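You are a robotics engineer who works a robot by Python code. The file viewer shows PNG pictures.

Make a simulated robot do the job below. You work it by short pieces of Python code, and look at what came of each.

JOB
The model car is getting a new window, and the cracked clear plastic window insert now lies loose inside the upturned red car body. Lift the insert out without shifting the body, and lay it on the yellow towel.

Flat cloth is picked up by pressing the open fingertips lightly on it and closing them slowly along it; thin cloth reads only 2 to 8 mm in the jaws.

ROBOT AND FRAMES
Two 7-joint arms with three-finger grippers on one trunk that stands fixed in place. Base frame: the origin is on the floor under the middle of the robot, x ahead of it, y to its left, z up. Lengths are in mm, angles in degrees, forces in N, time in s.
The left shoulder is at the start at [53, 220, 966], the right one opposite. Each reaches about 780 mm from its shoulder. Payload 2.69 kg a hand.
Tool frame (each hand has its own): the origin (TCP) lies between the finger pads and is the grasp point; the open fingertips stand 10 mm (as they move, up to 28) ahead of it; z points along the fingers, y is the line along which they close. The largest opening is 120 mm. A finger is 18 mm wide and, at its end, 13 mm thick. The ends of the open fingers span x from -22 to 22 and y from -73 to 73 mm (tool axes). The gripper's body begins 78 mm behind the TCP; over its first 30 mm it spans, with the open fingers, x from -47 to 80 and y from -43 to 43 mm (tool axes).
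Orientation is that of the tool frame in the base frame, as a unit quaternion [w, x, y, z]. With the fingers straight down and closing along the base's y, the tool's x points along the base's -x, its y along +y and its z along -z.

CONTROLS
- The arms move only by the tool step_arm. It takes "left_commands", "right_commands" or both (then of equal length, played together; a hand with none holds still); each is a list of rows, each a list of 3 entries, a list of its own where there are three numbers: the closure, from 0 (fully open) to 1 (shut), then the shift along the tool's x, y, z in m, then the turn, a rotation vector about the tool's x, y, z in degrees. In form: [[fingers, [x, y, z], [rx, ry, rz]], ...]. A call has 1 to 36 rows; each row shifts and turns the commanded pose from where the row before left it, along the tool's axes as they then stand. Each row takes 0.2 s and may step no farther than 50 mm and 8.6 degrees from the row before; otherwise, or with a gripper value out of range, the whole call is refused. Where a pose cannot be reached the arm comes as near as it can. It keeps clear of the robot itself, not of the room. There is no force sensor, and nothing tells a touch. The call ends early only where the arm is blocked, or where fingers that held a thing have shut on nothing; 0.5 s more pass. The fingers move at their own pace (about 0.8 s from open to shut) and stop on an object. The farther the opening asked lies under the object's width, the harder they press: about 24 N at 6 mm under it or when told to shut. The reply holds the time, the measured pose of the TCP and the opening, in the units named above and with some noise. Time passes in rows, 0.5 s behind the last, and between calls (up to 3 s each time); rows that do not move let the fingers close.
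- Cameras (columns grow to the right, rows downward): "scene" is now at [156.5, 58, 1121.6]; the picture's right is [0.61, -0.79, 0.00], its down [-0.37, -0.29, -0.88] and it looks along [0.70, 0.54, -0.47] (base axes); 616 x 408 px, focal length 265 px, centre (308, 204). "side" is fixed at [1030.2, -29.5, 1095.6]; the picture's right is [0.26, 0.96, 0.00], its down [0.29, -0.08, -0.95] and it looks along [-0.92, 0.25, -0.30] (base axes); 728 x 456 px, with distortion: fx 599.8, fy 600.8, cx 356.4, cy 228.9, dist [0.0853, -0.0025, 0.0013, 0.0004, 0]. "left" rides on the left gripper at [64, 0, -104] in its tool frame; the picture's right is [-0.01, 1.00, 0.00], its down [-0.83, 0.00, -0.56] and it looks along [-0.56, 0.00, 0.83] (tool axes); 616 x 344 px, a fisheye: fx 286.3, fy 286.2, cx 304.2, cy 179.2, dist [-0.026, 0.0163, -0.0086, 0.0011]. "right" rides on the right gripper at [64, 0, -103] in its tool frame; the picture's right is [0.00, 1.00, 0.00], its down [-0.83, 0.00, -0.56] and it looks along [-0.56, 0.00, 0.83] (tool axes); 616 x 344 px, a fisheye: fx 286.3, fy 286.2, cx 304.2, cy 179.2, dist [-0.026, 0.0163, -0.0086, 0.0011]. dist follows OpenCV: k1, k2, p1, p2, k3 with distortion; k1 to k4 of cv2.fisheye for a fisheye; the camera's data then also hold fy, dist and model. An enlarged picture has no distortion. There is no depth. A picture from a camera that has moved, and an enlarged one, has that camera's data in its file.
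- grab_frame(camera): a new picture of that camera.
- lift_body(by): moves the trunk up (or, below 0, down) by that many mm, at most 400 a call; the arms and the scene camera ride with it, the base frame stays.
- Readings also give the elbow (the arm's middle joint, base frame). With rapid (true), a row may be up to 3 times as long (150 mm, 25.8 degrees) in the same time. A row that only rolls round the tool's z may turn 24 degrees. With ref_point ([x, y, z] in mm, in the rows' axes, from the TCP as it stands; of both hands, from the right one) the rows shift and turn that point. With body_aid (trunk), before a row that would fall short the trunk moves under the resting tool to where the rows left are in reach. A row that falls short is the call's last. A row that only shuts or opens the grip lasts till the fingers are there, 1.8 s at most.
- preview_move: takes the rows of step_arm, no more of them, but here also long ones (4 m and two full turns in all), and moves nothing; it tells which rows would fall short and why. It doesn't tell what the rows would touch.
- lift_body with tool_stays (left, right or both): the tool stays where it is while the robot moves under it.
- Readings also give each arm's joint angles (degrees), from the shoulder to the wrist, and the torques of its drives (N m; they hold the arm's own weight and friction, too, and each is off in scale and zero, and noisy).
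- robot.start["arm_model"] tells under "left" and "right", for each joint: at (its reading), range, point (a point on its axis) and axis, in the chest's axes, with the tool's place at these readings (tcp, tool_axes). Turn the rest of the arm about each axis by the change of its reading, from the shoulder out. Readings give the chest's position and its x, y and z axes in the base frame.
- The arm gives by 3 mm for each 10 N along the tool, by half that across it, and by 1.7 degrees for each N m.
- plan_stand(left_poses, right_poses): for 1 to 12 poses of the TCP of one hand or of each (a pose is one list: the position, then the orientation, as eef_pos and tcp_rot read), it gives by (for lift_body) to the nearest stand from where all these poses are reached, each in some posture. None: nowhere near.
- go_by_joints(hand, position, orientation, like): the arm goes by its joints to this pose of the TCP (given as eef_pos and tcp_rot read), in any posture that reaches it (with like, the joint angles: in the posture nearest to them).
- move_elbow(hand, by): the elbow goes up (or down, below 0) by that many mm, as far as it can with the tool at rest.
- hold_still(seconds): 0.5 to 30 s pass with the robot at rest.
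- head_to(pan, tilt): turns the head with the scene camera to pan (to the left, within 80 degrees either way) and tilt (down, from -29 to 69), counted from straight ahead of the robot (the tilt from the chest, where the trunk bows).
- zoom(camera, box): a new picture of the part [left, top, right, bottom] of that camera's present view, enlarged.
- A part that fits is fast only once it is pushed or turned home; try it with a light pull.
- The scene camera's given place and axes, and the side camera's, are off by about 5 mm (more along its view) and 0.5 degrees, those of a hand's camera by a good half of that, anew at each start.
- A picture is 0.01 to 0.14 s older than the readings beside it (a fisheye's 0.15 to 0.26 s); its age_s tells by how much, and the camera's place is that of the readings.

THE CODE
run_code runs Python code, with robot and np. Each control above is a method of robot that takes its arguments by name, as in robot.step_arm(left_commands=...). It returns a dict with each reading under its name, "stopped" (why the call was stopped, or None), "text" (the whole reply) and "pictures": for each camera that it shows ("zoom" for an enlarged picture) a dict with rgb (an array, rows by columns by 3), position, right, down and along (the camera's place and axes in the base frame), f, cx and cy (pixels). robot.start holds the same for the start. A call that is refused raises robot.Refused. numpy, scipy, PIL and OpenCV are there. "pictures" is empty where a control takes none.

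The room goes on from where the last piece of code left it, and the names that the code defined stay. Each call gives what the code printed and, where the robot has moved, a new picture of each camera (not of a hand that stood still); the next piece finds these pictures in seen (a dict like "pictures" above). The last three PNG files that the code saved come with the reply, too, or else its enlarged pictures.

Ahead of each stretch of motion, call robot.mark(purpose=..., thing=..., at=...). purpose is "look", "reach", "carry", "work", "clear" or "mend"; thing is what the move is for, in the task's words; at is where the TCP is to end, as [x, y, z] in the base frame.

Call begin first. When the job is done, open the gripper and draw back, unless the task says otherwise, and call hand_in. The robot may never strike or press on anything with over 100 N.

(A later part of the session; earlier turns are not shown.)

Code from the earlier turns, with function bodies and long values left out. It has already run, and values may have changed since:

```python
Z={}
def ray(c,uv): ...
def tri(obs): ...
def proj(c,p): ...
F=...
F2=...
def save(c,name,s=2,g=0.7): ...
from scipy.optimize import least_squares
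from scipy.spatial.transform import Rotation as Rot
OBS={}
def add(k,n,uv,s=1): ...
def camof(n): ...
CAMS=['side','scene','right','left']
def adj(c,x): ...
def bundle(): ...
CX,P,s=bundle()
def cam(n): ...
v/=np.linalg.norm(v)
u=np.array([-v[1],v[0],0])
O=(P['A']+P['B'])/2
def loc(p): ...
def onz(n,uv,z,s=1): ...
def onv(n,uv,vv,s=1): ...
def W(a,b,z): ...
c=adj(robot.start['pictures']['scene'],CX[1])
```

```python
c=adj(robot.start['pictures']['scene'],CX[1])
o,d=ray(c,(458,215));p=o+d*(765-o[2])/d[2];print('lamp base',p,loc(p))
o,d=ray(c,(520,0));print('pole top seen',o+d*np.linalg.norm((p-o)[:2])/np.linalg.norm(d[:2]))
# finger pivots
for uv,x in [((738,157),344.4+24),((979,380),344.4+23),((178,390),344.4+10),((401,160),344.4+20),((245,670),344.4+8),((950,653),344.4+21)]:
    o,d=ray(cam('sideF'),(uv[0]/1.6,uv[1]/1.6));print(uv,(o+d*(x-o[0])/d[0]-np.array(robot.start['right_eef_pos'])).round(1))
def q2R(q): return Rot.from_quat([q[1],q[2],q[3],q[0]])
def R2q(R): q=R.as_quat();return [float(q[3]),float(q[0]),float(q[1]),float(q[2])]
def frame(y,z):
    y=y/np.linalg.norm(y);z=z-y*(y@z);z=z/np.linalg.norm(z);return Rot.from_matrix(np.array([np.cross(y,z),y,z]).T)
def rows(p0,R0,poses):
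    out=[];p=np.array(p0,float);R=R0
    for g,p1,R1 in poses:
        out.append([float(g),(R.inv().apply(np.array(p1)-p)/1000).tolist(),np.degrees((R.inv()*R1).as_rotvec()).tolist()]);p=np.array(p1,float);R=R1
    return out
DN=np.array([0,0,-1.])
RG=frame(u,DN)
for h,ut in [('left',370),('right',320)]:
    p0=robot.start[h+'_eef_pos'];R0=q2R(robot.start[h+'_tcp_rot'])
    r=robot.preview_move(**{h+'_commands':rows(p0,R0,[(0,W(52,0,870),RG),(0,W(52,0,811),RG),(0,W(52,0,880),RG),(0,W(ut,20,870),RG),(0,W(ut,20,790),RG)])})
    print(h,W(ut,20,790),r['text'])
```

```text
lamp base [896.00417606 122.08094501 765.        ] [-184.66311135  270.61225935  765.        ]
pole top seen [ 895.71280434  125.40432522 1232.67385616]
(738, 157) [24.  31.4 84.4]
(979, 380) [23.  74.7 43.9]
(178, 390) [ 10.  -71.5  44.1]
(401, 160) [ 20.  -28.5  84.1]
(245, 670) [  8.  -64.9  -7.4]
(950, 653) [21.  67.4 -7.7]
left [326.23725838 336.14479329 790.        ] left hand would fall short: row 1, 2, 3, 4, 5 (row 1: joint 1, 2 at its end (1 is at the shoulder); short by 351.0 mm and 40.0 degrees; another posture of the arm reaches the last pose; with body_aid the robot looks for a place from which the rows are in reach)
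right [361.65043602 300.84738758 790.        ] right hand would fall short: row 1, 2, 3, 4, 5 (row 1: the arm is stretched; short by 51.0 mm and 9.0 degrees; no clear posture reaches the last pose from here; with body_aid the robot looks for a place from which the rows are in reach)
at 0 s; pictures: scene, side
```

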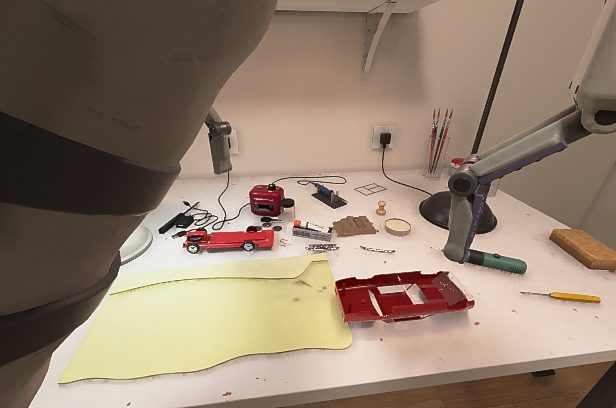

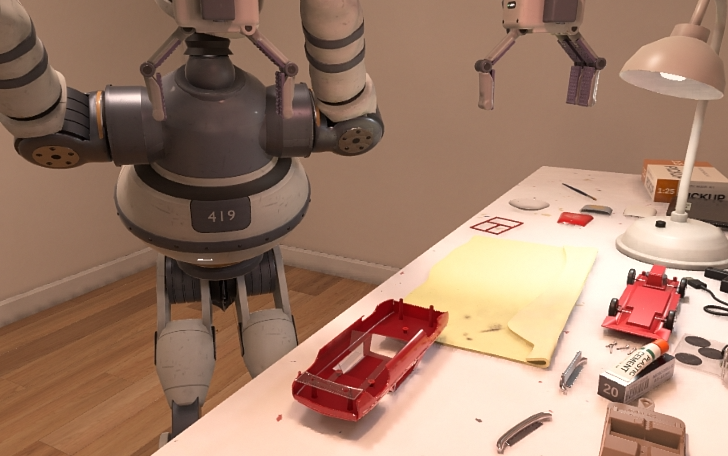

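```python
AM=robot.start['arm_model']['left']
def fk(q,st=robot.start):
    C=np.array(st['chest axes']).T;cp=np.array(st['chest position'])
    T=np.eye(4);pts=[]
    for i in range(7):
        a=np.array(AM['axis'][i]);a=a/np.linalg.norm(a);p=np.array(AM['point'][i])
        pts.append(C@(T[:3,:3]@p+T[:3,3])+cp)
        R=Rot.from_rotvec(a*np.radians(q[i]-AM['at'][i])).as_matrix();M=np.eye(4);M[:3,:3]=R;M[:3,3]=p-R@p;T=T@M
    p=C@(T[:3,:3]@np.array(AM['tcp'])+T[:3,3])+cp
    return p,Rot.from_matrix(C@T[:3,:3]@np.array(AM['tool_axes']).T),np.array(pts)
q0=np.array(AM['at']);print(fk(q0)[0],fk(q0)[2].round(0))
lo,hi=np.array(AM['range']).T
def ik(p,R,qs,w=0.02,q2=None):
    def f(q):
        a,b,_=fk(q);return np.r_[a-p,3*np.degrees((b.inv()*R).as_rotvec()),w*(q-qs),0 if q2 is None else q[1]-q2]
    s=least_squares(f,np.clip(qs,lo+1e-3,hi-1e-3),bounds=(lo,hi));return s.x,np.linalg.norm(s.fun[:6])
np.set_printoptions(suppress=True,linewidth=160)
for nm,p in [('pre',W(52,0,860)),('gr',W(52,0,811)),('pl',W(330,20,790))]:
    for q2 in [-20,-10,0,10,20,40]:
        q,e=ik(p,RG,q0,q2=q2);print(nm,q.round(0),round(e,1),fk(q)[2][3].round(0))
p0=np.array(robot.start['left_eef_pos']);R0=q2R(robot.start['left_tcp_rot'])
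from scipy.spatial.transform import Slerp
def bez(ctrl,t):
    c=[np.array(a,float) for a in ctrl]
    while len(c)>1: c=[a*(1-t)+b*t for a,b in zip(c[:-1],c[1:])]
    return c[0]
def ss(t): t=np.clip(t,0,1);return t*t*(3-2*t)
def path(ctrl,Ra,Rb,ga,gb,n):
    sl=Slerp([0,1],Rot.concatenate([Ra,Rb]))
    return [(ga+(gb-ga)*ss(i/n),bez(ctrl,ss(i/n)),sl(ss(i/n))) for i in range(1,n+1)]
pre=W(52,0,860)
for ctrl in [[p0,pre],[p0,p0+[30,-20,-110],pre+[0,0,50],pre],[p0,p0+[100,-40,-80],pre+[0,0,50],pre]]:
    print(robot.preview_move(left_commands=rows(p0,R0,path(ctrl,R0,RG,0,0,20)))['text'])
cs=adj(robot.start['pictures']['side'],CX[0])
o,d=ray(cs,(678,250));pb=o+d*(770-o[2])/d[2];print('white lamp',pb)
```

```text
[ 333.16116  389.03298 1017.91039] [[  53.  154.  966.]
 [  53.  220.  966.]
 [ 103.  189. 1030.]
 [ 230.  144. 1186.]
 [ 274.  217. 1217.]
 [ 333.  389. 1238.]
 [ 333.  389. 1183.]]
pre [160. -20.  -8.  60.  20. -73.  48.] 0.0 [ 273.  123. 1132.]
pre [160. -10.  10.  60.  -1. -71.  60.] 0.1 [ 282.  163. 1139.]
pre [156.  -0.  29.  61. -23. -74.  71.] 0.1 [ 294.  205. 1130.]
pre [148.  10.  54.  61. -49. -82.  83.] 0.1 [ 312.  246. 1099.]
pre [132.  16.  87.  62. -78. -97.  91.] 1.7 [ 332.  272. 1039.]
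pre [131.  19.  89.  66. -80. -97.  93.] 8.3 [ 330.  285. 1033.]
gr [157. -20.  -6.  65.  19. -65.  49.] 0.0 [ 283.  122. 1119.]
gr [156. -10.  10.  65.  -2. -64.  60.] 0.1 [ 292.  163. 1124.]
gr [153.  -0.  28.  65. -24. -66.  72.] 0.1 [ 304.  205. 1115.]
gr [145.  10.  50.  65. -49. -75.  84.] 0.1 [ 319.  247. 1085.]
gr [128.  17.  85.  65. -80. -92.  93.] 1.1 [ 335.  279. 1015.]
gr [125.  20.  89.  69. -84. -93.  95.] 7.6 [ 334.  292. 1006.]
pl [170. -22. -37. 123.  53. -49. -18.] 0.9 [ 238.  127. 1172.]
pl [170. -20. -37. 122.  51. -49. -17.] 4.9 [ 240.  137. 1175.]
pl [170. -18. -36. 121.  49. -49. -16.] 9.0 [ 242.  146. 1177.]
pl [170. -16. -35. 119.  47. -49. -14.] 13.1 [ 244.  157. 1178.]
pl [170. -13. -34. 118.  44. -49. -12.] 17.4 [ 245.  167. 1180.]
pl [170.  -8. -31. 115.  38. -48.  -7.] 26.8 [ 248.  191. 1182.]
left hand would fall short: row 4, 5, 6, 7, 8, 9, 10, 11, 12, 13, 14, 15, 16, 17, 18, 19 (row 4: joint 1, 2 at its end (1 is at the shoulder); short by 8.0 mm and 1.0 degrees; another posture of the arm reaches the last pose; with body_aid the robot looks for a place from which the rows are in reach)
left hand would fall short: row 6, 7, 8, 9, 10, 11, 12, 13, 14, 15, 16, 17 (row 6: joint 1, 2 at its end (1 is at the shoulder); short by 26.0 mm and 3.0 degrees; another posture of the arm reaches the last pose; with body_aid the robot looks for a place from which the rows are in reach)
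left hand would fall short: row 7, 8, 9, 10, 11, 12, 13, 14, 15, 16, 17 (row 7: joint 1, 2 at its end (1 is at the shoulder); short by 33.0 mm and 3.0 degrees; another posture of the arm reaches the last pose; with body_aid the robot looks for a place from which the rows are in reach)
white lamp [289.22135652 702.85430111 770.        ]
at 0 s; pictures: scene, side
```

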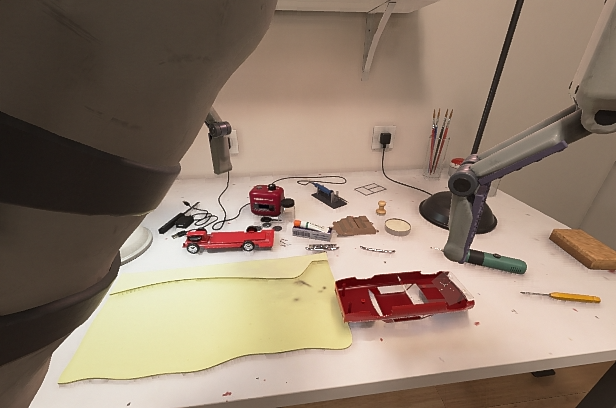

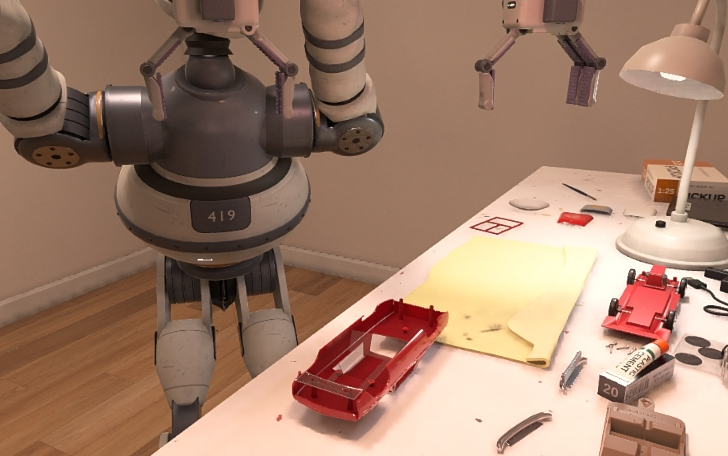

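```python
qp,e=ik(pre,RG,np.array([148,10,54,61,-49,-82,83.]),q2=10)
for t in np.linspace(0,1,9):
    a,b,pts=fk(q0+(qp-q0)*t);print(round(t,2),a.round(0),b.as_matrix()[:,2].round(2),pts[3].round(0),pts[5].round(0))
q=qp
for p in [W(52,0,811),W(52,0,870),W(150,8,875),W(250,15,870),W(330,20,850),W(330,20,790),W(330,20,900)]:
    q,e=ik(p,RG,q);print(p.round(0),q.round(0),round(e,1),fk(q)[2][3].round(0))
for ctrl in [[p0,p0+[130,-10,-40],pre+[0,80,70],pre],[p0,p0+[170,-20,-50],pre+[10,60,70],pre],[p0,p0+[200,-20,-70],pre+[0,30,60],pre]]:
    print(robot.preview_move(left_commands=rows(p0,R0,path(ctrl,R0,RG,0,0,20)+[(0,W(52,0,811),RG),(0,W(52,0,880),RG),(0,W(330,20,870),RG),(0,W(330,20,790),RG)]))['text'])
```

```text
0.0 [ 333.  389. 1018.] [ 0.  0. -1.] [ 230.  144. 1186.] [ 333.  389. 1238.]
0.12 [344. 373. 959.] [-0.28 -0.03 -0.96] [ 249.  161. 1175.] [ 407.  380. 1170.]
0.25 [356. 353. 910.] [-0.49  0.02 -0.87] [ 265.  175. 1162.] [ 463.  349. 1103.]
0.38 [373. 327. 869.] [-0.58  0.11 -0.81] [ 279.  188. 1149.] [ 501.  302. 1046.]
0.5 [397. 292. 836.] [-0.58  0.21 -0.79] [ 290.  199. 1136.] [ 524.  245. 1010.]
0.62 [427. 247. 814.] [-0.49  0.27 -0.83] [ 299.  210. 1124.] [536. 188. 996.]
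0.75 [461. 195. 808.] [-0.36  0.25 -0.9 ] [ 305.  222. 1114.] [ 539.  139. 1006.]
0.88 [498. 141. 823.] [-0.18  0.15 -0.97] [ 310.  234. 1105.] [ 539.  107. 1036.]
1.0 [537.  97. 860.] [ 0. -0. -1.] [ 313.  247. 1097.] [ 537.   97. 1080.]
[537.  97. 811.] [143.  11.  53.  65. -52. -76.  85.] 0.0 [ 321.  252. 1079.]
[537.  97. 870.] [148.  10.  55.  59. -50. -84.  83.] 0.0 [ 312.  246. 1100.]
[474. 172. 875.] [159.  29.  52.  88. -53. -79.  88.] 0.0 [ 264.  339. 1129.]
[408. 248. 870.] [169.  47.  47. 108. -59. -80.  90.] 0.0 [ 201.  419. 1121.]
[355. 308. 850.] [170.  68.  50. 120. -69. -90.  90.] 0.0 [ 147.  480. 1059.]
[355. 308. 790.] [163.  69.  46. 123. -77. -82.  92.] 0.0 [ 152.  484. 1041.]
[355. 308. 900.] [170.  66.  59. 115. -65. -99.  90.] 0.0 [ 149.  476. 1068.]
every row is in reach
every row is in reach
every row is in reach
at 0 s; pictures: scene, side
```

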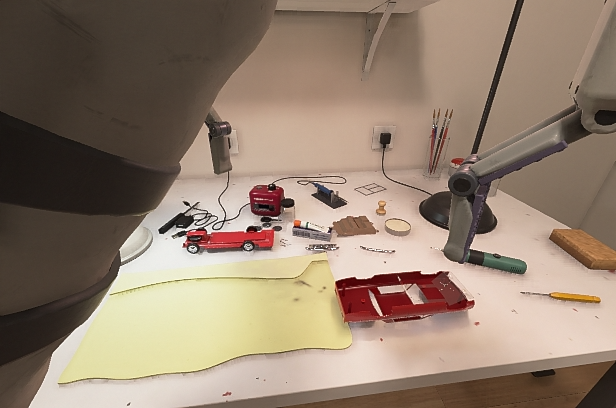

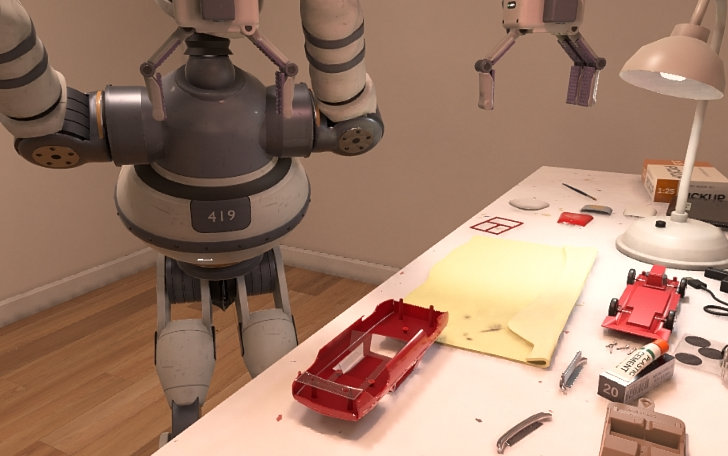

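```python
prs=[(W(206,-35.5,798.4),onz('leftT',(225,293),763.7,1.6)),(W(206,35.5,798.4),onz('leftT',(430,440),763.7,1.6)),(W(4,-36,798),onz('right',(28,357),760.6))]
A=np.zeros((3,3));b=np.zeros(3)
for a,s_ in prs:
    d=(a-s_)/np.linalg.norm(a-s_);print(d.round(2),(s_+d*(1250-s_[2])/d[2]).round(0));M=np.eye(3)-np.outer(d,d);A+=M;b+=M@a
print(np.linalg.solve(A,b))
for p in [(537,97,1130),(520,200,1200),(480,300,1250),(600,150,1200),(700,150,1200)]: print(p,proj(c,p).round(0))
```

```text
[ 0.35 -0.06  0.94] [ 572.  150. 1250.]
[ 0.32 -0.16  0.93] [ 606.  152. 1250.]
[0.26 0.18 0.95] [ 667.  126. 1250.]
[ 659.79950735  139.08856036 1386.02490787]
(537, 97, 1130) [499.  58.]
(520, 200, 1200) [408. -12.]
(480, 300, 1250) [315. -61.]
(600, 150, 1200) [472.  -6.]
(700, 150, 1200) [484.   7.]
at 0 s; pictures: none, as the robot has not moved
```

```python
tl=np.radians(3.4)
RT=frame(u*np.cos(tl)+np.array([0,0,np.sin(tl)]),DN)
zt=RT.as_matrix()[:,2]
mid=W(51.8,0,803.6)
grasp=mid-zt*9
pre=grasp-zt*36
ctrl=[p0,p0+[150,-15,-50],pre+[5,60,70],pre]
rr=rows(p0,R0,path(ctrl,R0,RT,0,0.04,20))
t=robot.preview_move(left_commands=rr)['text'];print(t)
if t.startswith('every'):
    robot.mark(purpose='reach',thing='window insert',at=pre.tolist())
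    st=robot.step_arm(left_commands=rr);print(st['text'],pre)
```

```text
every row is in reach
time_s: 4.5
left_eef_pos: [540.0, 94.5, 849.3]
left_tcp_rot: [-0.01, -0.384, 0.923, 0.028]
left_opening: 116.7
left_joint angles: [155.1, -23.6, -14.8, 54.3, 24.4, -78.6, 48.3]
left_joint torques: [15.1, 2.51, -2.79, -4.65, -0.04, -0.17, 0.04]
left_elbow: [281.2, 109.0, 1109.4]
right_eef_pos: [344.5, 1.7, 1020.1]
right_tcp_rot: [0.0, 0.0, 1.0, 0.0]
right_opening: 120.0
right_joint angles: [159.5, 10.6, 91.4, 83.1, 131.0, 102.7, -102.1]
right_joint torques: [10.43, 3.83, 4.03, -3.96, 0.01, -0.13, 0.07]
right_elbow: [268.7, -245.3, 1163.1]
left joints allow a turn about the tool's z of: [250.0, -120.0]
trunk travel left (down, up): [-337.0, 100.0]
chest position: [35.5, -0.7, 974.7]
chest axes: [[0.8895, 0.0, -0.4569], [0.0, 1.0, 0.0], [0.4569, 0.0, 0.8895]]
head pan, tilt: [37.9, 27.8] [539.37796301  95.4628073  848.52079226]
at 5 s; pictures: scene, left, side
```

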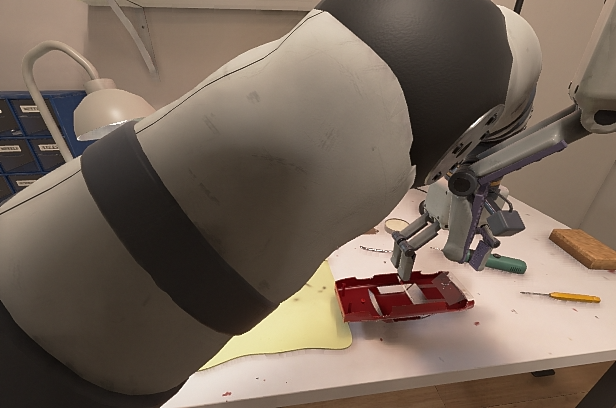

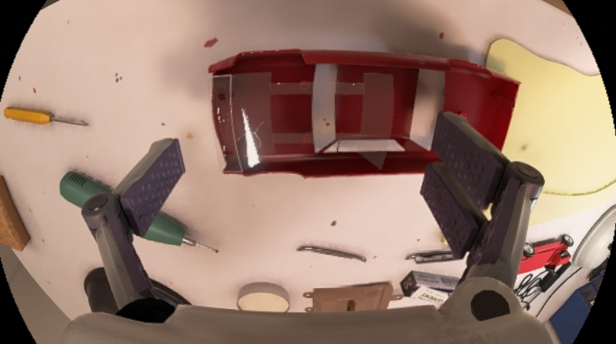

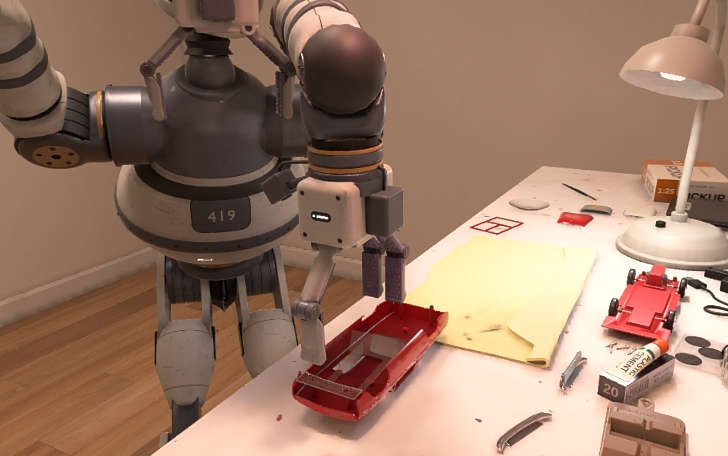

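```python
Z2={}
Z2['left']=robot.zoom(camera='left',box=[190,30,430,190])['pictures']['zoom']
Z2['side']=robot.zoom(camera='side',box=[240,0,400,130])['pictures']['zoom']
Z2['right']=robot.grab_frame(camera='right')['pictures']['right']
for k in Z2: save(Z2[k],k+'_b.png',1.8,.8)
print({a:b for a,b in Z2['left'].items() if a!='rgb'})
print(fk(np.array(st['left_joint angles']),st))
```

```text
{'position': array([499. ,  45.3, 953.6]), 'right': array([-0.7042,  0.7074,  0.0603]), 'down': array([0.6119, 0.5616, 0.557 ]), 'along': array([ 0.3602,  0.4291, -0.8283]), 'f': 613.3, 'cx': 290.7, 'cy': 488.3, 'age_s': 0.196}
(array([539.98020667,  94.71706258, 849.69835518]), Rotation.from_matrix(array([[-0.70487091, -0.70814616, -0.04106107],
                            [-0.70933004,  0.70345418,  0.04475606],
                            [-0.00280925,  0.0606731 , -0.99815374]])), array([[  53.29      ,  153.5       ,  965.562     ],
       [  53.29      ,  219.5       ,  965.562     ],
       [ 116.50454083,  184.51703799, 1014.75008793],
       [ 282.94346804,  109.61707508, 1109.68100517],
       [ 371.78278087,   92.79420188, 1113.56214918],
       [ 549.13185563,   84.81269237, 1069.68575018],
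       [ 546.82664007,   87.2793063 , 1014.77896801]]))
at 5 s; pictures: left_b.png, side_b.png, right_b.png
```

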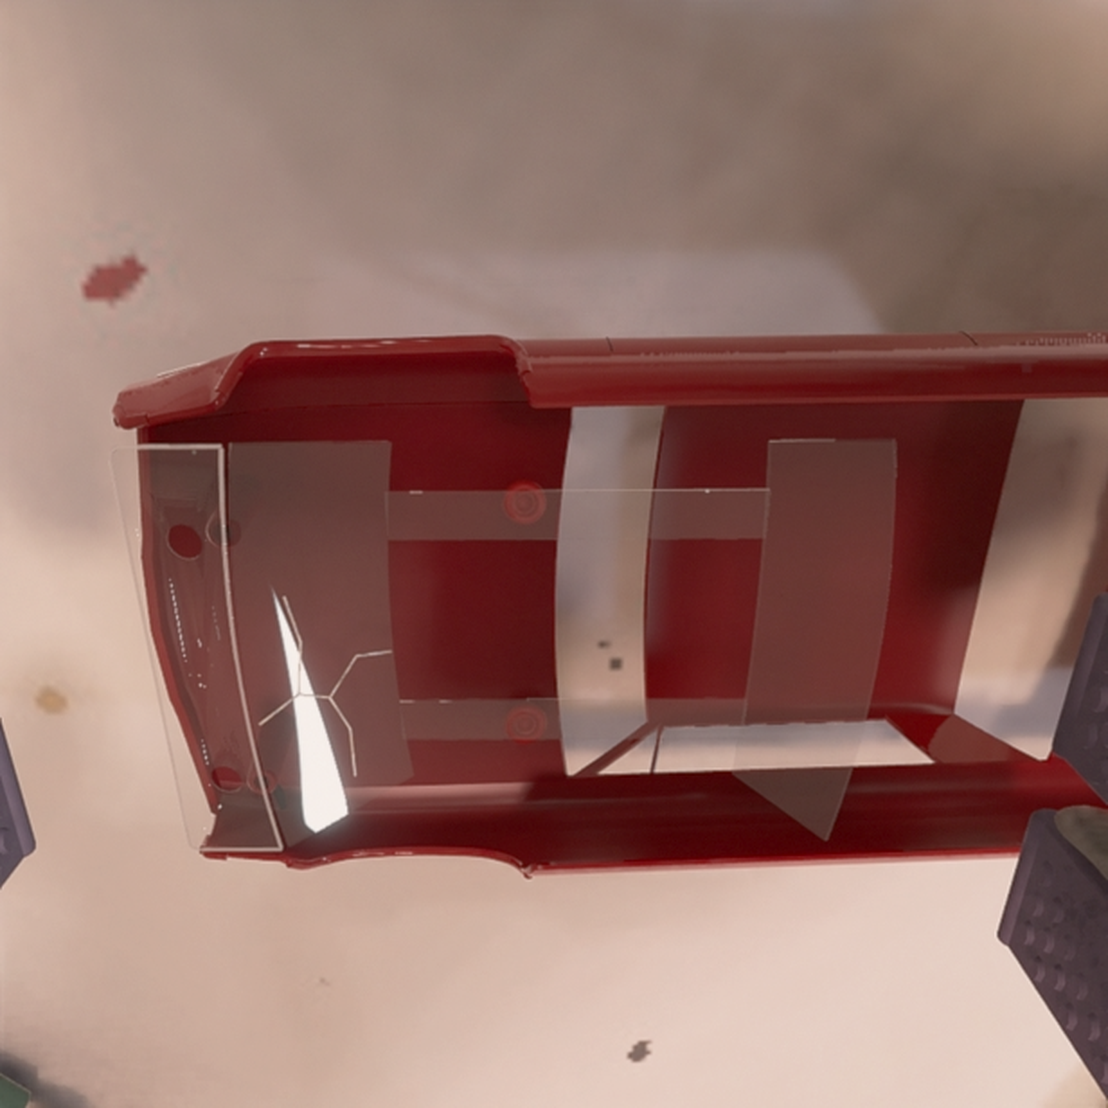

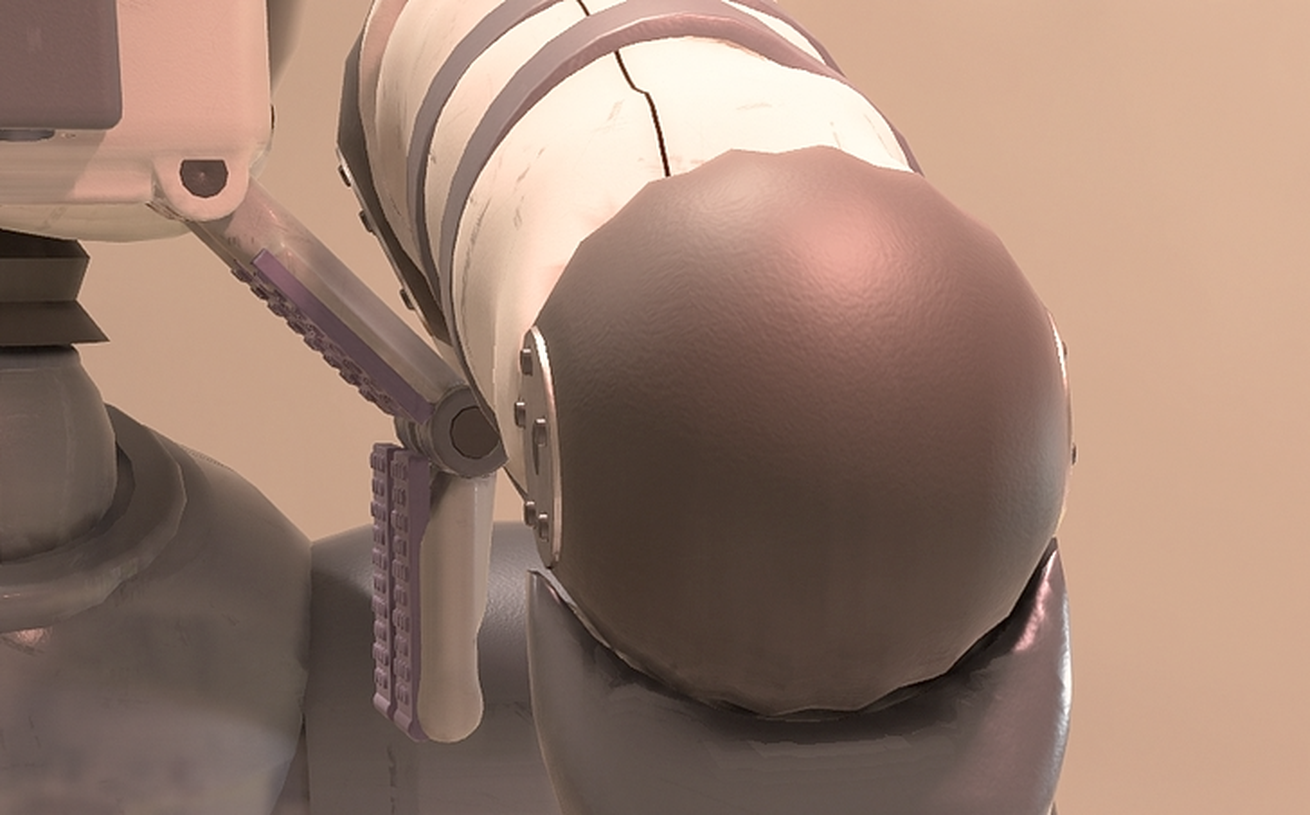

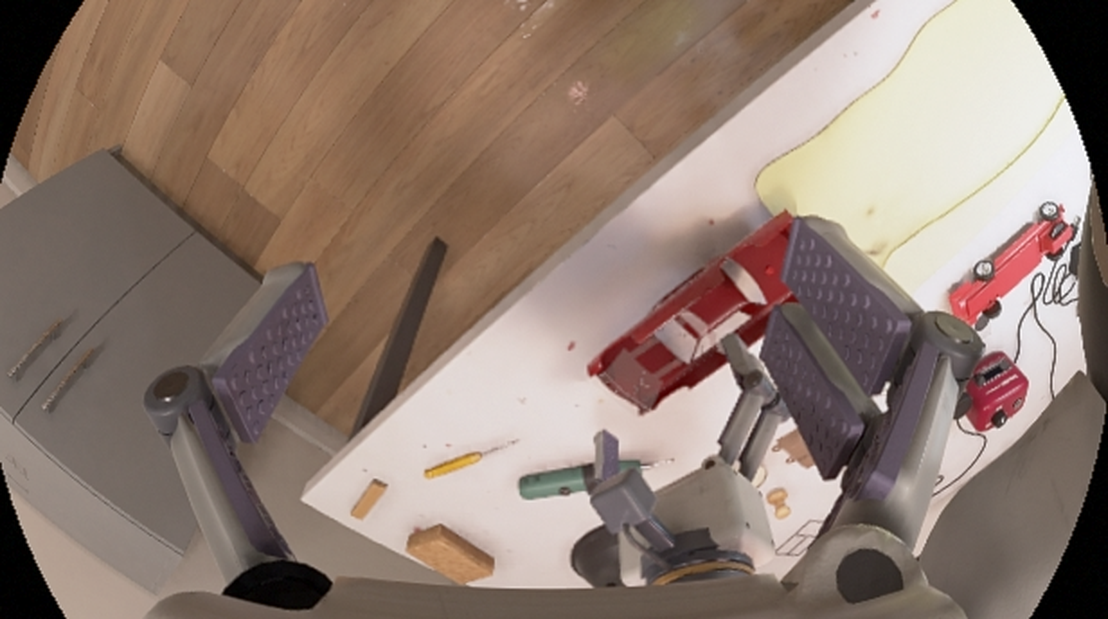

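```python
qq=np.array(st['left_joint angles'])
for q2 in [-23,-18,-13,-10,-7,-3,0,5]:
    q,e=ik(pre,RT,qq,q2=q2);print(q.round(0),fk(q)[2][3].round(1),fk(q)[2][4].round(0))
robot.mark(purpose='reach',thing='window insert',at=grasp.tolist())
st=robot.move_elbow(hand='left',by=25);print(st['text'])
```

```text
[155. -23. -14.  55.  23. -78.  49.] [ 283.1  112.  1111.1] [ 372.   95. 1114.]
[156. -18.  -3.  55.  12. -76.  54.] [ 286.8  131.  1117.8] [ 375.  111. 1120.]
[156. -13.   7.  55.   1. -76.  59.] [ 291.4  150.6 1120.7] [ 379.  128. 1122.]
[155. -10.  13.  55.  -6. -76.  63.] [ 294.7  162.5 1120.5] [ 382.  138. 1122.]
[155.  -7.  19.  55. -13. -76.  66.] [ 298.3  174.5 1118.8] [ 385.  148. 1121.]
[153.  -3.  28.  55. -23. -78.  71.] [ 303.6  190.7 1114. ] [ 389.  162. 1117.]
[151.  -0.  35.  55. -30. -80.  74.] [ 308.1  202.8 1108.2] [ 393.  172. 1112.]
[147.   5.  48.  55. -44. -84.  80.] [ 316.7  222.9 1092.6] [ 400.  189. 1099.]
time_s: 5.0
left_eef_pos: [540.0, 94.4, 849.2]
left_tcp_rot: [-0.01, -0.384, 0.923, 0.028]
left_opening: 116.7
left_joint angles: [155.1, -23.6, -14.8, 54.3, 24.4, -78.6, 48.4]
left_joint torques: [15.54, 2.82, -2.59, -4.49, -0.13, -0.11, 0.03]
left_elbow: [281.2, 109.0, 1109.4]
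left hand out of reach, approached as far as the arm can: row 1
right_eef_pos: [344.5, 1.6, 1020.1]
right_tcp_rot: [0.0, 0.001, 1.0, 0.0]
right_opening: 120.0
right_joint angles: [159.5, 10.7, 91.4, 83.1, 131.0, 102.7, -102.1]
right_joint torques: [10.5, 3.29, 4.14, -3.92, 0.01, -0.1, -0.01]
right_elbow: [268.7, -245.3, 1163.1]
trunk travel left (down, up): [-337.0, 100.0]
chest position: [35.5, -0.7, 974.7]
chest axes: [[0.8895, 0.0, -0.4569], [0.0, 1.0, 0.0], [0.4569, 0.0, 0.8895]]
head pan, tilt: [37.9, 27.8]
at 5 s; pictures: scene, side
```

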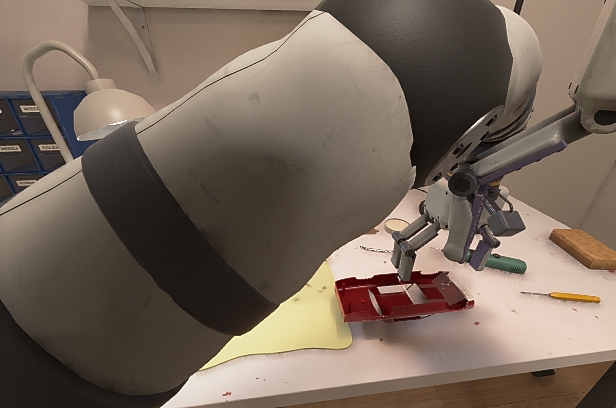

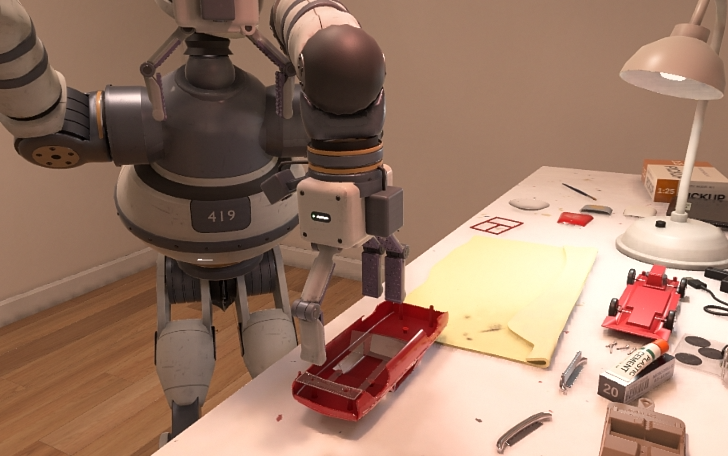

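```python
qq=np.array(st['left_joint angles'])
for q2,q3 in [(-10,13),(0,35),(5,48),(9,62)]:
    q,e=ik(pre,RT,np.array([150,q2,q3,55,-q3,-80,75.]),q2=q2);print('target',q.round(1))
    for t in [.25,.5,.75]:
        a,b,pts=fk(qq+(q-qq)*t);print('  ',t,(loc(a)-loc(pre)).round(1),np.degrees((RT.inv()*b).as_rotvec()).round(1))
place=W(330,20,790)
ps=path([pre,grasp],RT,RT,.04,.04,4)+path([grasp,grasp+[0,0,50]],RT,RT,.04,.04,4)+path([grasp+[0,0,50],grasp+[0,0,70],place+[0,0,110],place],RT,RG,.04,.04,18)+path([place,place+[0,0,90]],RG,RG,.04,.04,5)
print(robot.preview_move(left_commands=rows(pre,RT,ps))['text'])
# alignment from hand camera
ob={'A':(110,448),'B':(190,852),'C':(222,445),'D':(283,850),'hn':(185,541),'hf':(226,777),'E':(390,441),'F':(413,778),'pn':(524,501),'pf':(526,723),'G':(895,439),'H':(826,840),'sn':(766,539),'sf':(748,700),'c1':(330,698),'c2':(299,694),'spot':(114,279),'spot2':(639,1051)}
cl=adj(Z2['left'],CX[3])
for k,uv in ob.items():
    out=[]
    for cc in (cl,Z2['left']):
        o,d=ray(cc,np.array(uv)/1.8);out.append(loc(o+d*(P[k][2]-o[2])/d[2]).round(1)[:2])
    print(k,loc(P[k]).round(1),*out)
```

```text
target [155.4 -10.   13.2  54.8  -6.2 -75.9  62.8]
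   0.25 [ 3.7 -0.7 -4.1] [-1.2  0.6 -0.5]
   0.5 [ 5.2 -1.2 -6.2] [-1.6  0.8 -0.5]
   0.75 [ 3.9 -1.1 -4.9] [-1.2  0.6 -0.2]
target [150.9   0.   35.2  54.8 -30.6 -79.7  74.3]
   0.25 [ 10.8  -6.6 -15.2] [-3.7  2.2 -0.3]
   0.5 [ 14.2 -10.3 -20.6] [-4.9  2.9  0.2]
   0.75 [  9.9  -8.7 -15.6] [-3.7  2.1  0.6]
target [146.3   5.   49.1  54.8 -44.8 -84.1  80.1]
   0.25 [ 15.7 -14.3 -24.4] [-5.7  3.8  0.4]
   0.5 [ 19.8 -21.9 -32. ] [-7.7  4.8  1.8]
   0.75 [ 13.1 -18.1 -23.8] [-5.7  3.3  2.1]
target [140.2   9.   64.7  54.8 -59.6 -90.3  84.9]
   0.25 [ 20.7 -26.5 -35.7] [-8.3  5.7  2. ]
   0.5 [ 25.  -39.7 -45. ] [-11.    7.    4.7]
   0.75 [ 14.9 -32.3 -32.3] [-7.9  4.6  4.9]
every row is in reach
A [  0.  -30.  801.1] [ -1.5 -30.9] [ -2.1 -30.8]
B [ -0.   30.  800.9] [-1.5 29.8] [-2.5 31.3]
C [ 14.5 -30.6 802.1] [ 12.8 -31.3] [ 12.4 -31.1]
D [ 14.6  30.5 802.1] [13.2 29.3] [12.5 30.8]
hn [  7.7 -18.5 801.5] [  6.1 -19.1] [  5.4 -18.7]
hf [  7.6  17.8 801.3] [ 6.1 16.5] [ 5.3 17.6]
E [ 35.  -27.3 785.7] [ 33.1 -28. ] [ 33.1 -27.7]
F [ 35.   26.5 785.1] [33.3 26.3] [33.1 27.7]
pn [ 54.  -17.9 785.9] [ 52.1 -19.5] [ 52.4 -18.9]
pf [ 53.9  17.9 785.6] [52.4 16.4] [52.6 17.7]
G [100.3 -30.  806. ] [ 98.1 -31.9] [ 99.4 -31.2]
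H [100.2  30.2 805.8] [98.6 28.2] [99.7 30.2]
sn [ 89.3 -13.1 789.8] [ 87.6 -14.5] [ 88.6 -13.6]
sf [ 89.6  12.8 789.3] [88.  11.5] [88.9 12.9]
c1 [ 22.9   9.1 793. ] [21.8  7.8] [21.4  8.8]
c2 [ 20.    5.2 798. ] [18.   4.7] [17.5  5.7]
spot [ -5.7 -46.2 761.2] [ -7.7 -46.2] [ -8.1 -46.4]
spot2 [ 81.8 114.9 760.5] [ 80.6 113.4] [ 80.8 116.6]
at 5 s; pictures: scene, side
```

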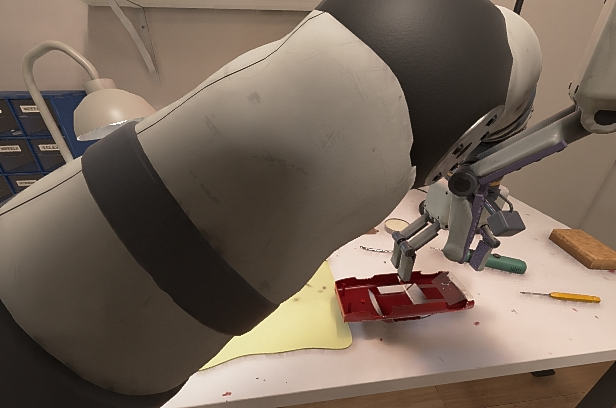

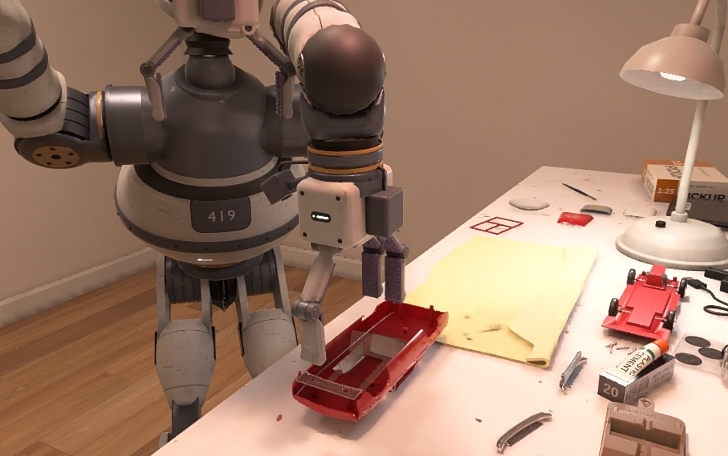

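```python
Z['sideP']=robot.zoom(camera='side',box=[280,270,430,410])['pictures']['zoom']
Z['sceneP']=robot.zoom(camera='scene',box=[385,235,500,312])['pictures']['zoom']
Z2['leftW']=robot.zoom(camera='left',box=[140,60,470,240])['pictures']['zoom']
save(Z['sideP'],'a.png',2,.7);save(Z['sceneP'],'b.png',2,.7);save(Z2['leftW'],'c.png',2,.7)
```

```text
at 5 s; pictures: a.png, b.png, c.png
```

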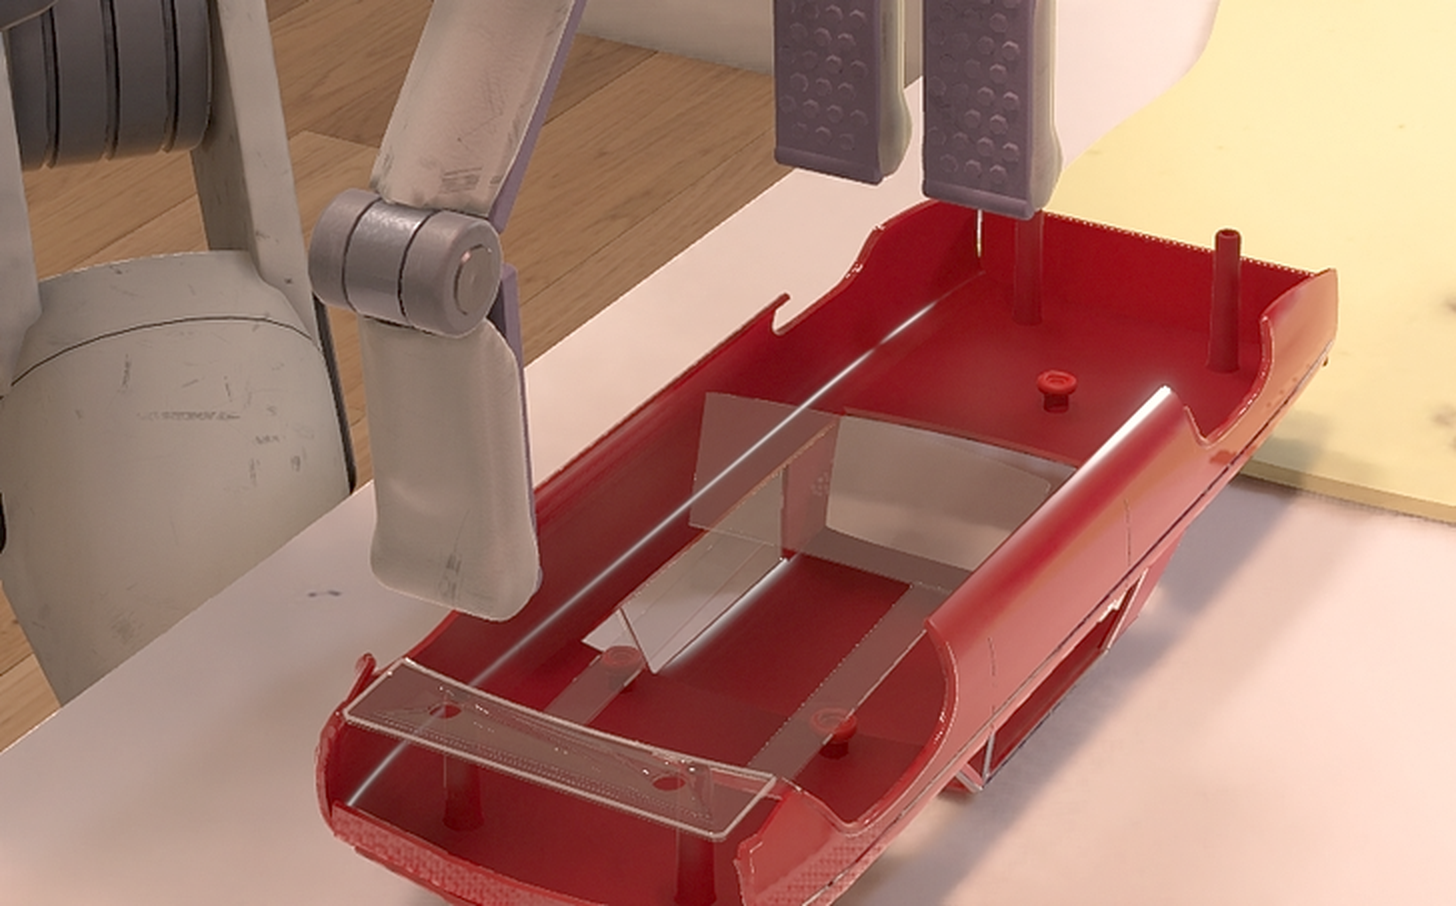

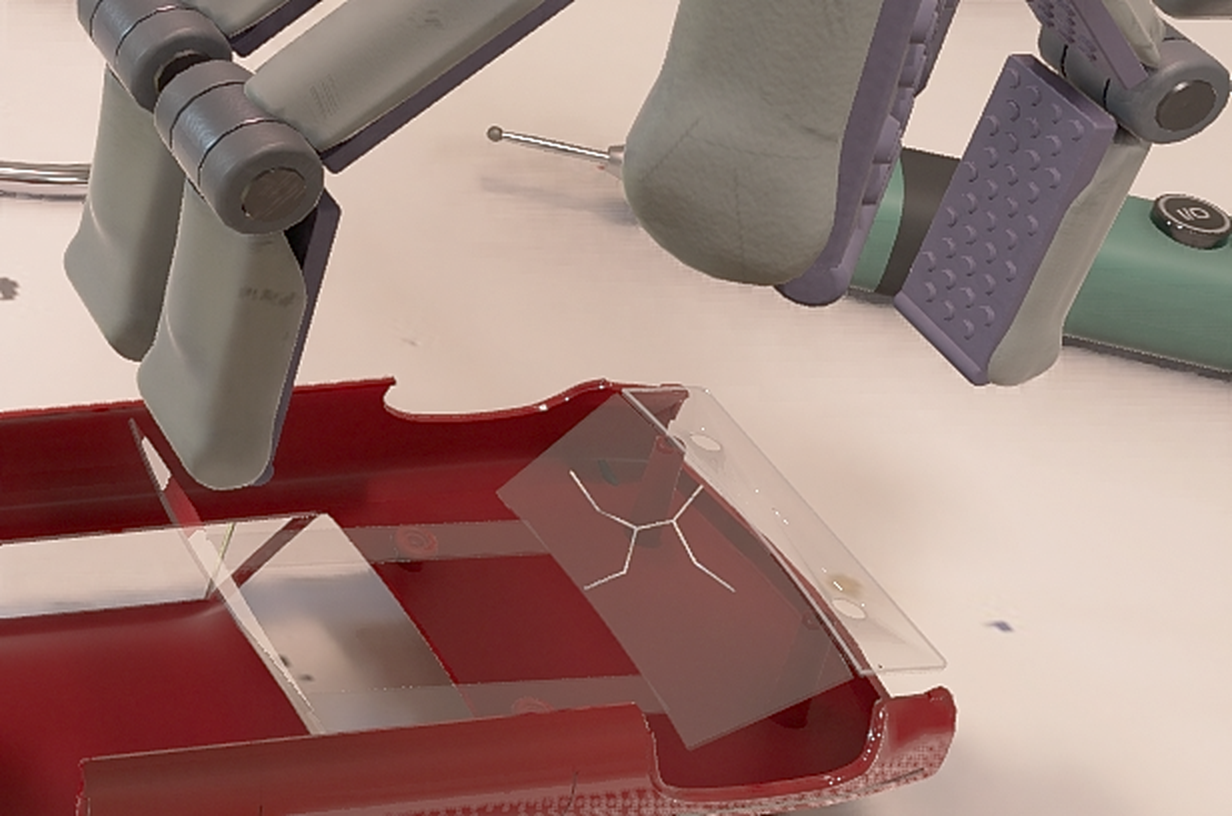

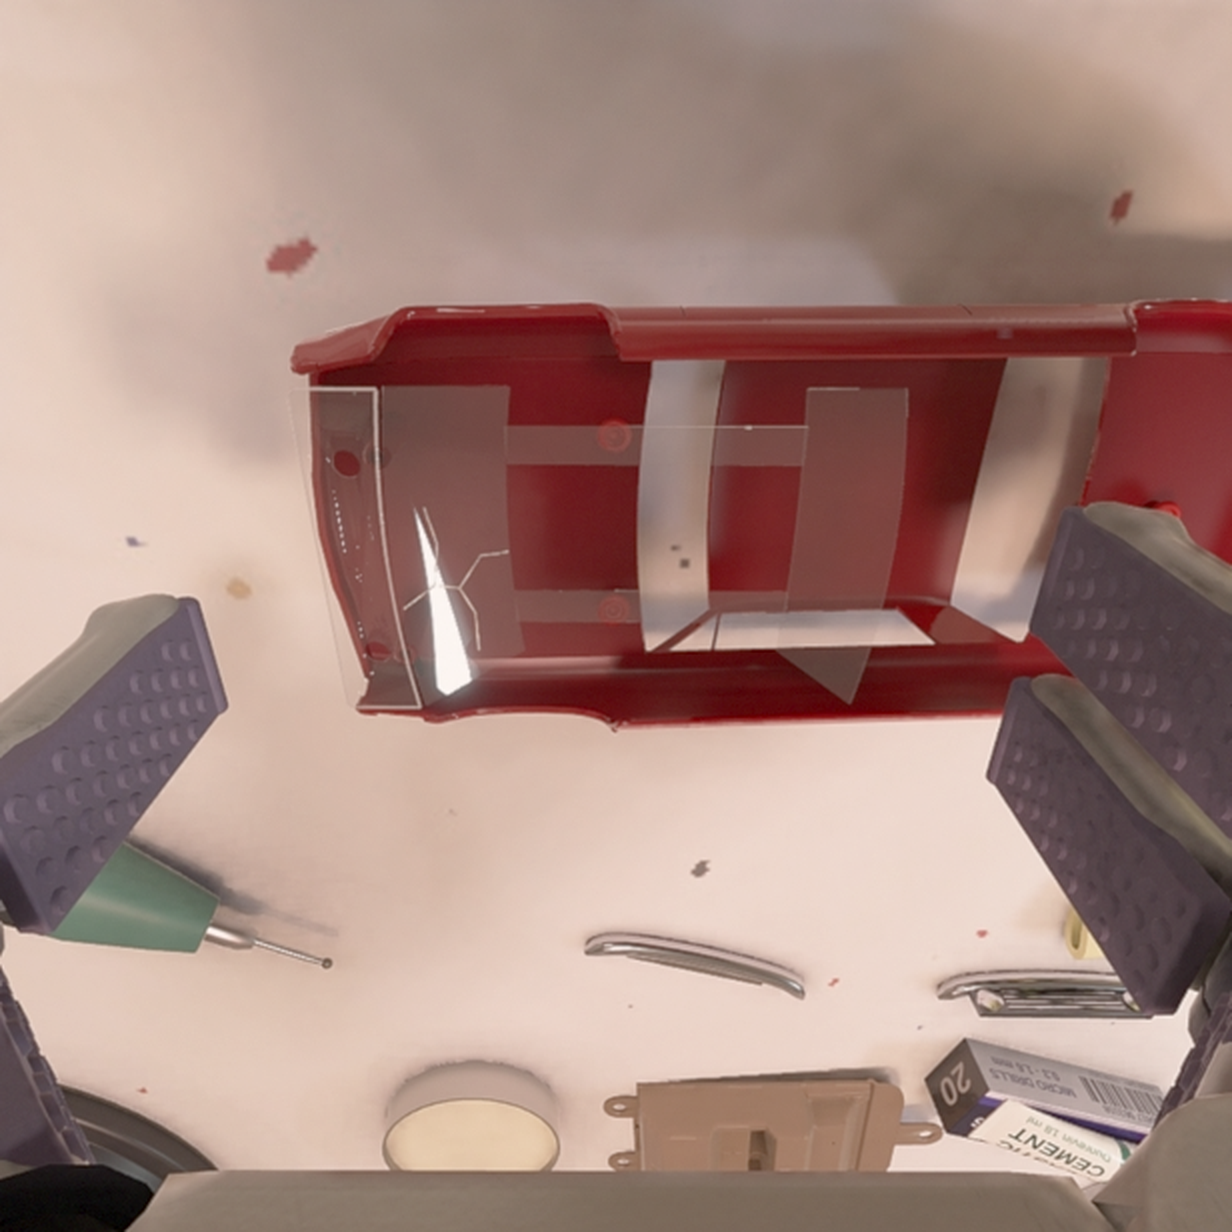

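```python
def pnp(c,ob,s,PP=None):
    PP=PP or P
    f=lambda x: np.concatenate([proj(adj(c,x),PP[k])-np.array(uv)/s for k,uv in ob.items()])
    r=least_squares(f,CX[3],loss='soft_l1');return r.x,np.sqrt((r.fun**2).mean())
xl,e=pnp(Z2['left'],ob,1.8);print(xl.round(2),e)
cw=adj(Z2['leftW'],xl)
h=lambda a:np.array(a)/2
T={'s_near':[(cw,h((198,601))),(cam('sceneP'),h((976,380)))],'s_far':[(cw,h((228,708))),(cam('sceneP'),h((895,303))),(cam('sideP'),h((541,580)))],
'd1':[(cw,h((1066,510))),(cam('sideP'),h((776,160))),(cam('sceneP'),h((272,478)))],'d2':[(cw,h((1031,628))),(cam('sideP'),h((880,181)))],'d3':[(cw,h((1014,681))),(cam('sideP'),h((924,192)))],'d4':[(cw,h((987,777))),(cam('sideP'),h((1031,216)))]}
for k,o_ in T.items():
    p,r=tri(o_);print(k,loc(p).round(1),r,RT.inv().apply(p-pre).round(1))
print('tcp',loc(np.array(st['left_eef_pos'])),loc(pre))
cl=adj(Z2['left'],xl)
for uv in [(896,440),(895,520),(889,590),(880,660),(866,720),(851,770),(826,840)]:
    o,d=ray(cl,np.array(uv)/1.8);p=o+d*(806.1-o[2])/d[2];print(loc(p).round(1),RT.inv().apply(p-pre).round(1))
for uv in [(110,455),(131,560),(152,660),(171,760),(189,845)]:
    o,d=ray(cl,np.array(uv)/1.8);p=o+d*(801-o[2])/d[2];print(loc(p).round(1),RT.inv().apply(p-pre).round(1))
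```

```text
[1.02 1.34 3.08 0.59 0.07 0.32] 1.0163539648424467
s_near [ -7.  -10.8 838. ] [0.2, 0.2] [ 10.8 -56.7   7.2]
s_far [ -7.6   7.7 836.8] [0.2, 0.2, 0.4] [ -7.7 -57.4   8.3]
d1 [109.6 -22.6 844.4] [0.3, 0.3, 0.5] [22.6 60.1  7.7]
d2 [110.4  -4.6 844. ] [0.4, 0.4] [ 4.6 60.9  8.1]
d3 [109.7   3.7 844.4] [0.2, 0.2] [-3.7 60.2  7.7]
d4 [110.   21.7 844.1] [0.3, 0.3] [-21.7  60.5   8. ]
tcp [ 47.94036025  -0.31362183 849.2       ] [ 49.13121319   0.         848.52079226]
[100.5 -30.1 806.1] [30.1 48.7 45.4]
[102.2 -19.9 806.1] [19.9 50.4 45.5]
[103.1 -10.3 806.1] [10.3 51.3 45.5]
[103.6  -0.1 806.1] [ 0.1 51.8 45.6]
[103.1   9.3 806.1] [-9.3 51.3 45.5]
[102.1  17.6 806.1] [-17.6  50.4  45.5]
[100.1  29.9 806.1] [-29.9  48.3  45.4]
[ -0.  -29.3 801. ] [ 29.3 -51.9  44.5]
[ -0.1 -15.8 801. ] [ 15.8 -52.   44.5]
[ -0.   -1.6 801. ] [  1.6 -51.9  44.5]
[ -0.2  14.3 801. ] [-14.3 -52.1  44.5]
[ -0.1  29.2 801. ] [-29.2 -52.   44.5]
at 5 s; pictures: none, as the robot has not moved
```

```python
grasp=pre+RT.apply([-0.6,-2.1,37.0])
L=rows(pre,RT,path([pre,grasp],RT,RT,.04,.10,8))
pr0=np.array(st['right_eef_pos']);Rr=q2R(st['right_tcp_rot']);pr1=pr0+[0,-50,0]
Rrows=rows(pr0,Rr,path([pr0,pr1],Rr,Rr,0,0,4)+[(0,pr1,Rr)]*4)
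t=robot.preview_move(left_commands=L,right_commands=Rrows)['text'];print(t)
if t.startswith('every'):
    robot.mark(purpose='reach',thing='window insert',at=grasp.tolist())
    st=robot.step_arm(left_commands=L,right_commands=Rrows);print(st['text'],grasp)
    Z['sideQ']=robot.zoom(camera='side',box=[280,290,430,430])['pictures']['zoom']
    Z['sceneQ']=robot.zoom(camera='scene',box=[375,245,490,322])['pictures']['zoom']
    Z2['leftQ']=robot.zoom(camera='left',box=[140,60,470,240])['pictures']['zoom']
    save(Z['sideQ'],'a.png',2,.7);save(Z['sceneQ'],'b.png',2,.7);save(Z2['leftQ'],'c.png',2,.7)
```

```text
every row is in reach
time_s: 7.1
left_eef_pos: [541.2, 95.9, 812.1]
left_tcp_rot: [-0.012, -0.385, 0.923, 0.029]
left_opening: 110.0
left_joint angles: [153.1, -16.6, 0.8, 57.1, 7.4, -70.9, 56.4]
left_joint torques: [15.4, 1.77, -1.32, -4.96, 0.01, -0.18, 0.11]
left_elbow: [293.5, 137.3, 1109.5]
right_eef_pos: [344.1, -49.6, 1019.3]
right_tcp_rot: [0.0, 0.001, 1.0, 0.001]
right_opening: 120.0
right_joint angles: [159.3, 20.0, 91.4, 90.7, 130.8, 103.8, -103.6]
right_joint torques: [10.53, 1.41, 4.2, -4.07, 0.02, -0.06, 0.04]
right_elbow: [265.4, -295.0, 1156.7]
left joints allow a turn about the tool's z of: [260.0, -60.0]
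right joints allow a turn about the tool's z of: [280.0, -70.0]
trunk travel left (down, up): [-337.0, 100.0]
chest position: [36.2, 0.2, 974.9]
chest axes: [[0.8901, 0.0, -0.4558], [0.0, 1.0, 0.0], [0.4558, 0.0, 0.8901]]
head pan, tilt: [37.9, 27.8] [539.73209925  95.95697106 811.46137524]
at 7 s; pictures: scene, right, left, side, a.png, b.png, c.png
```

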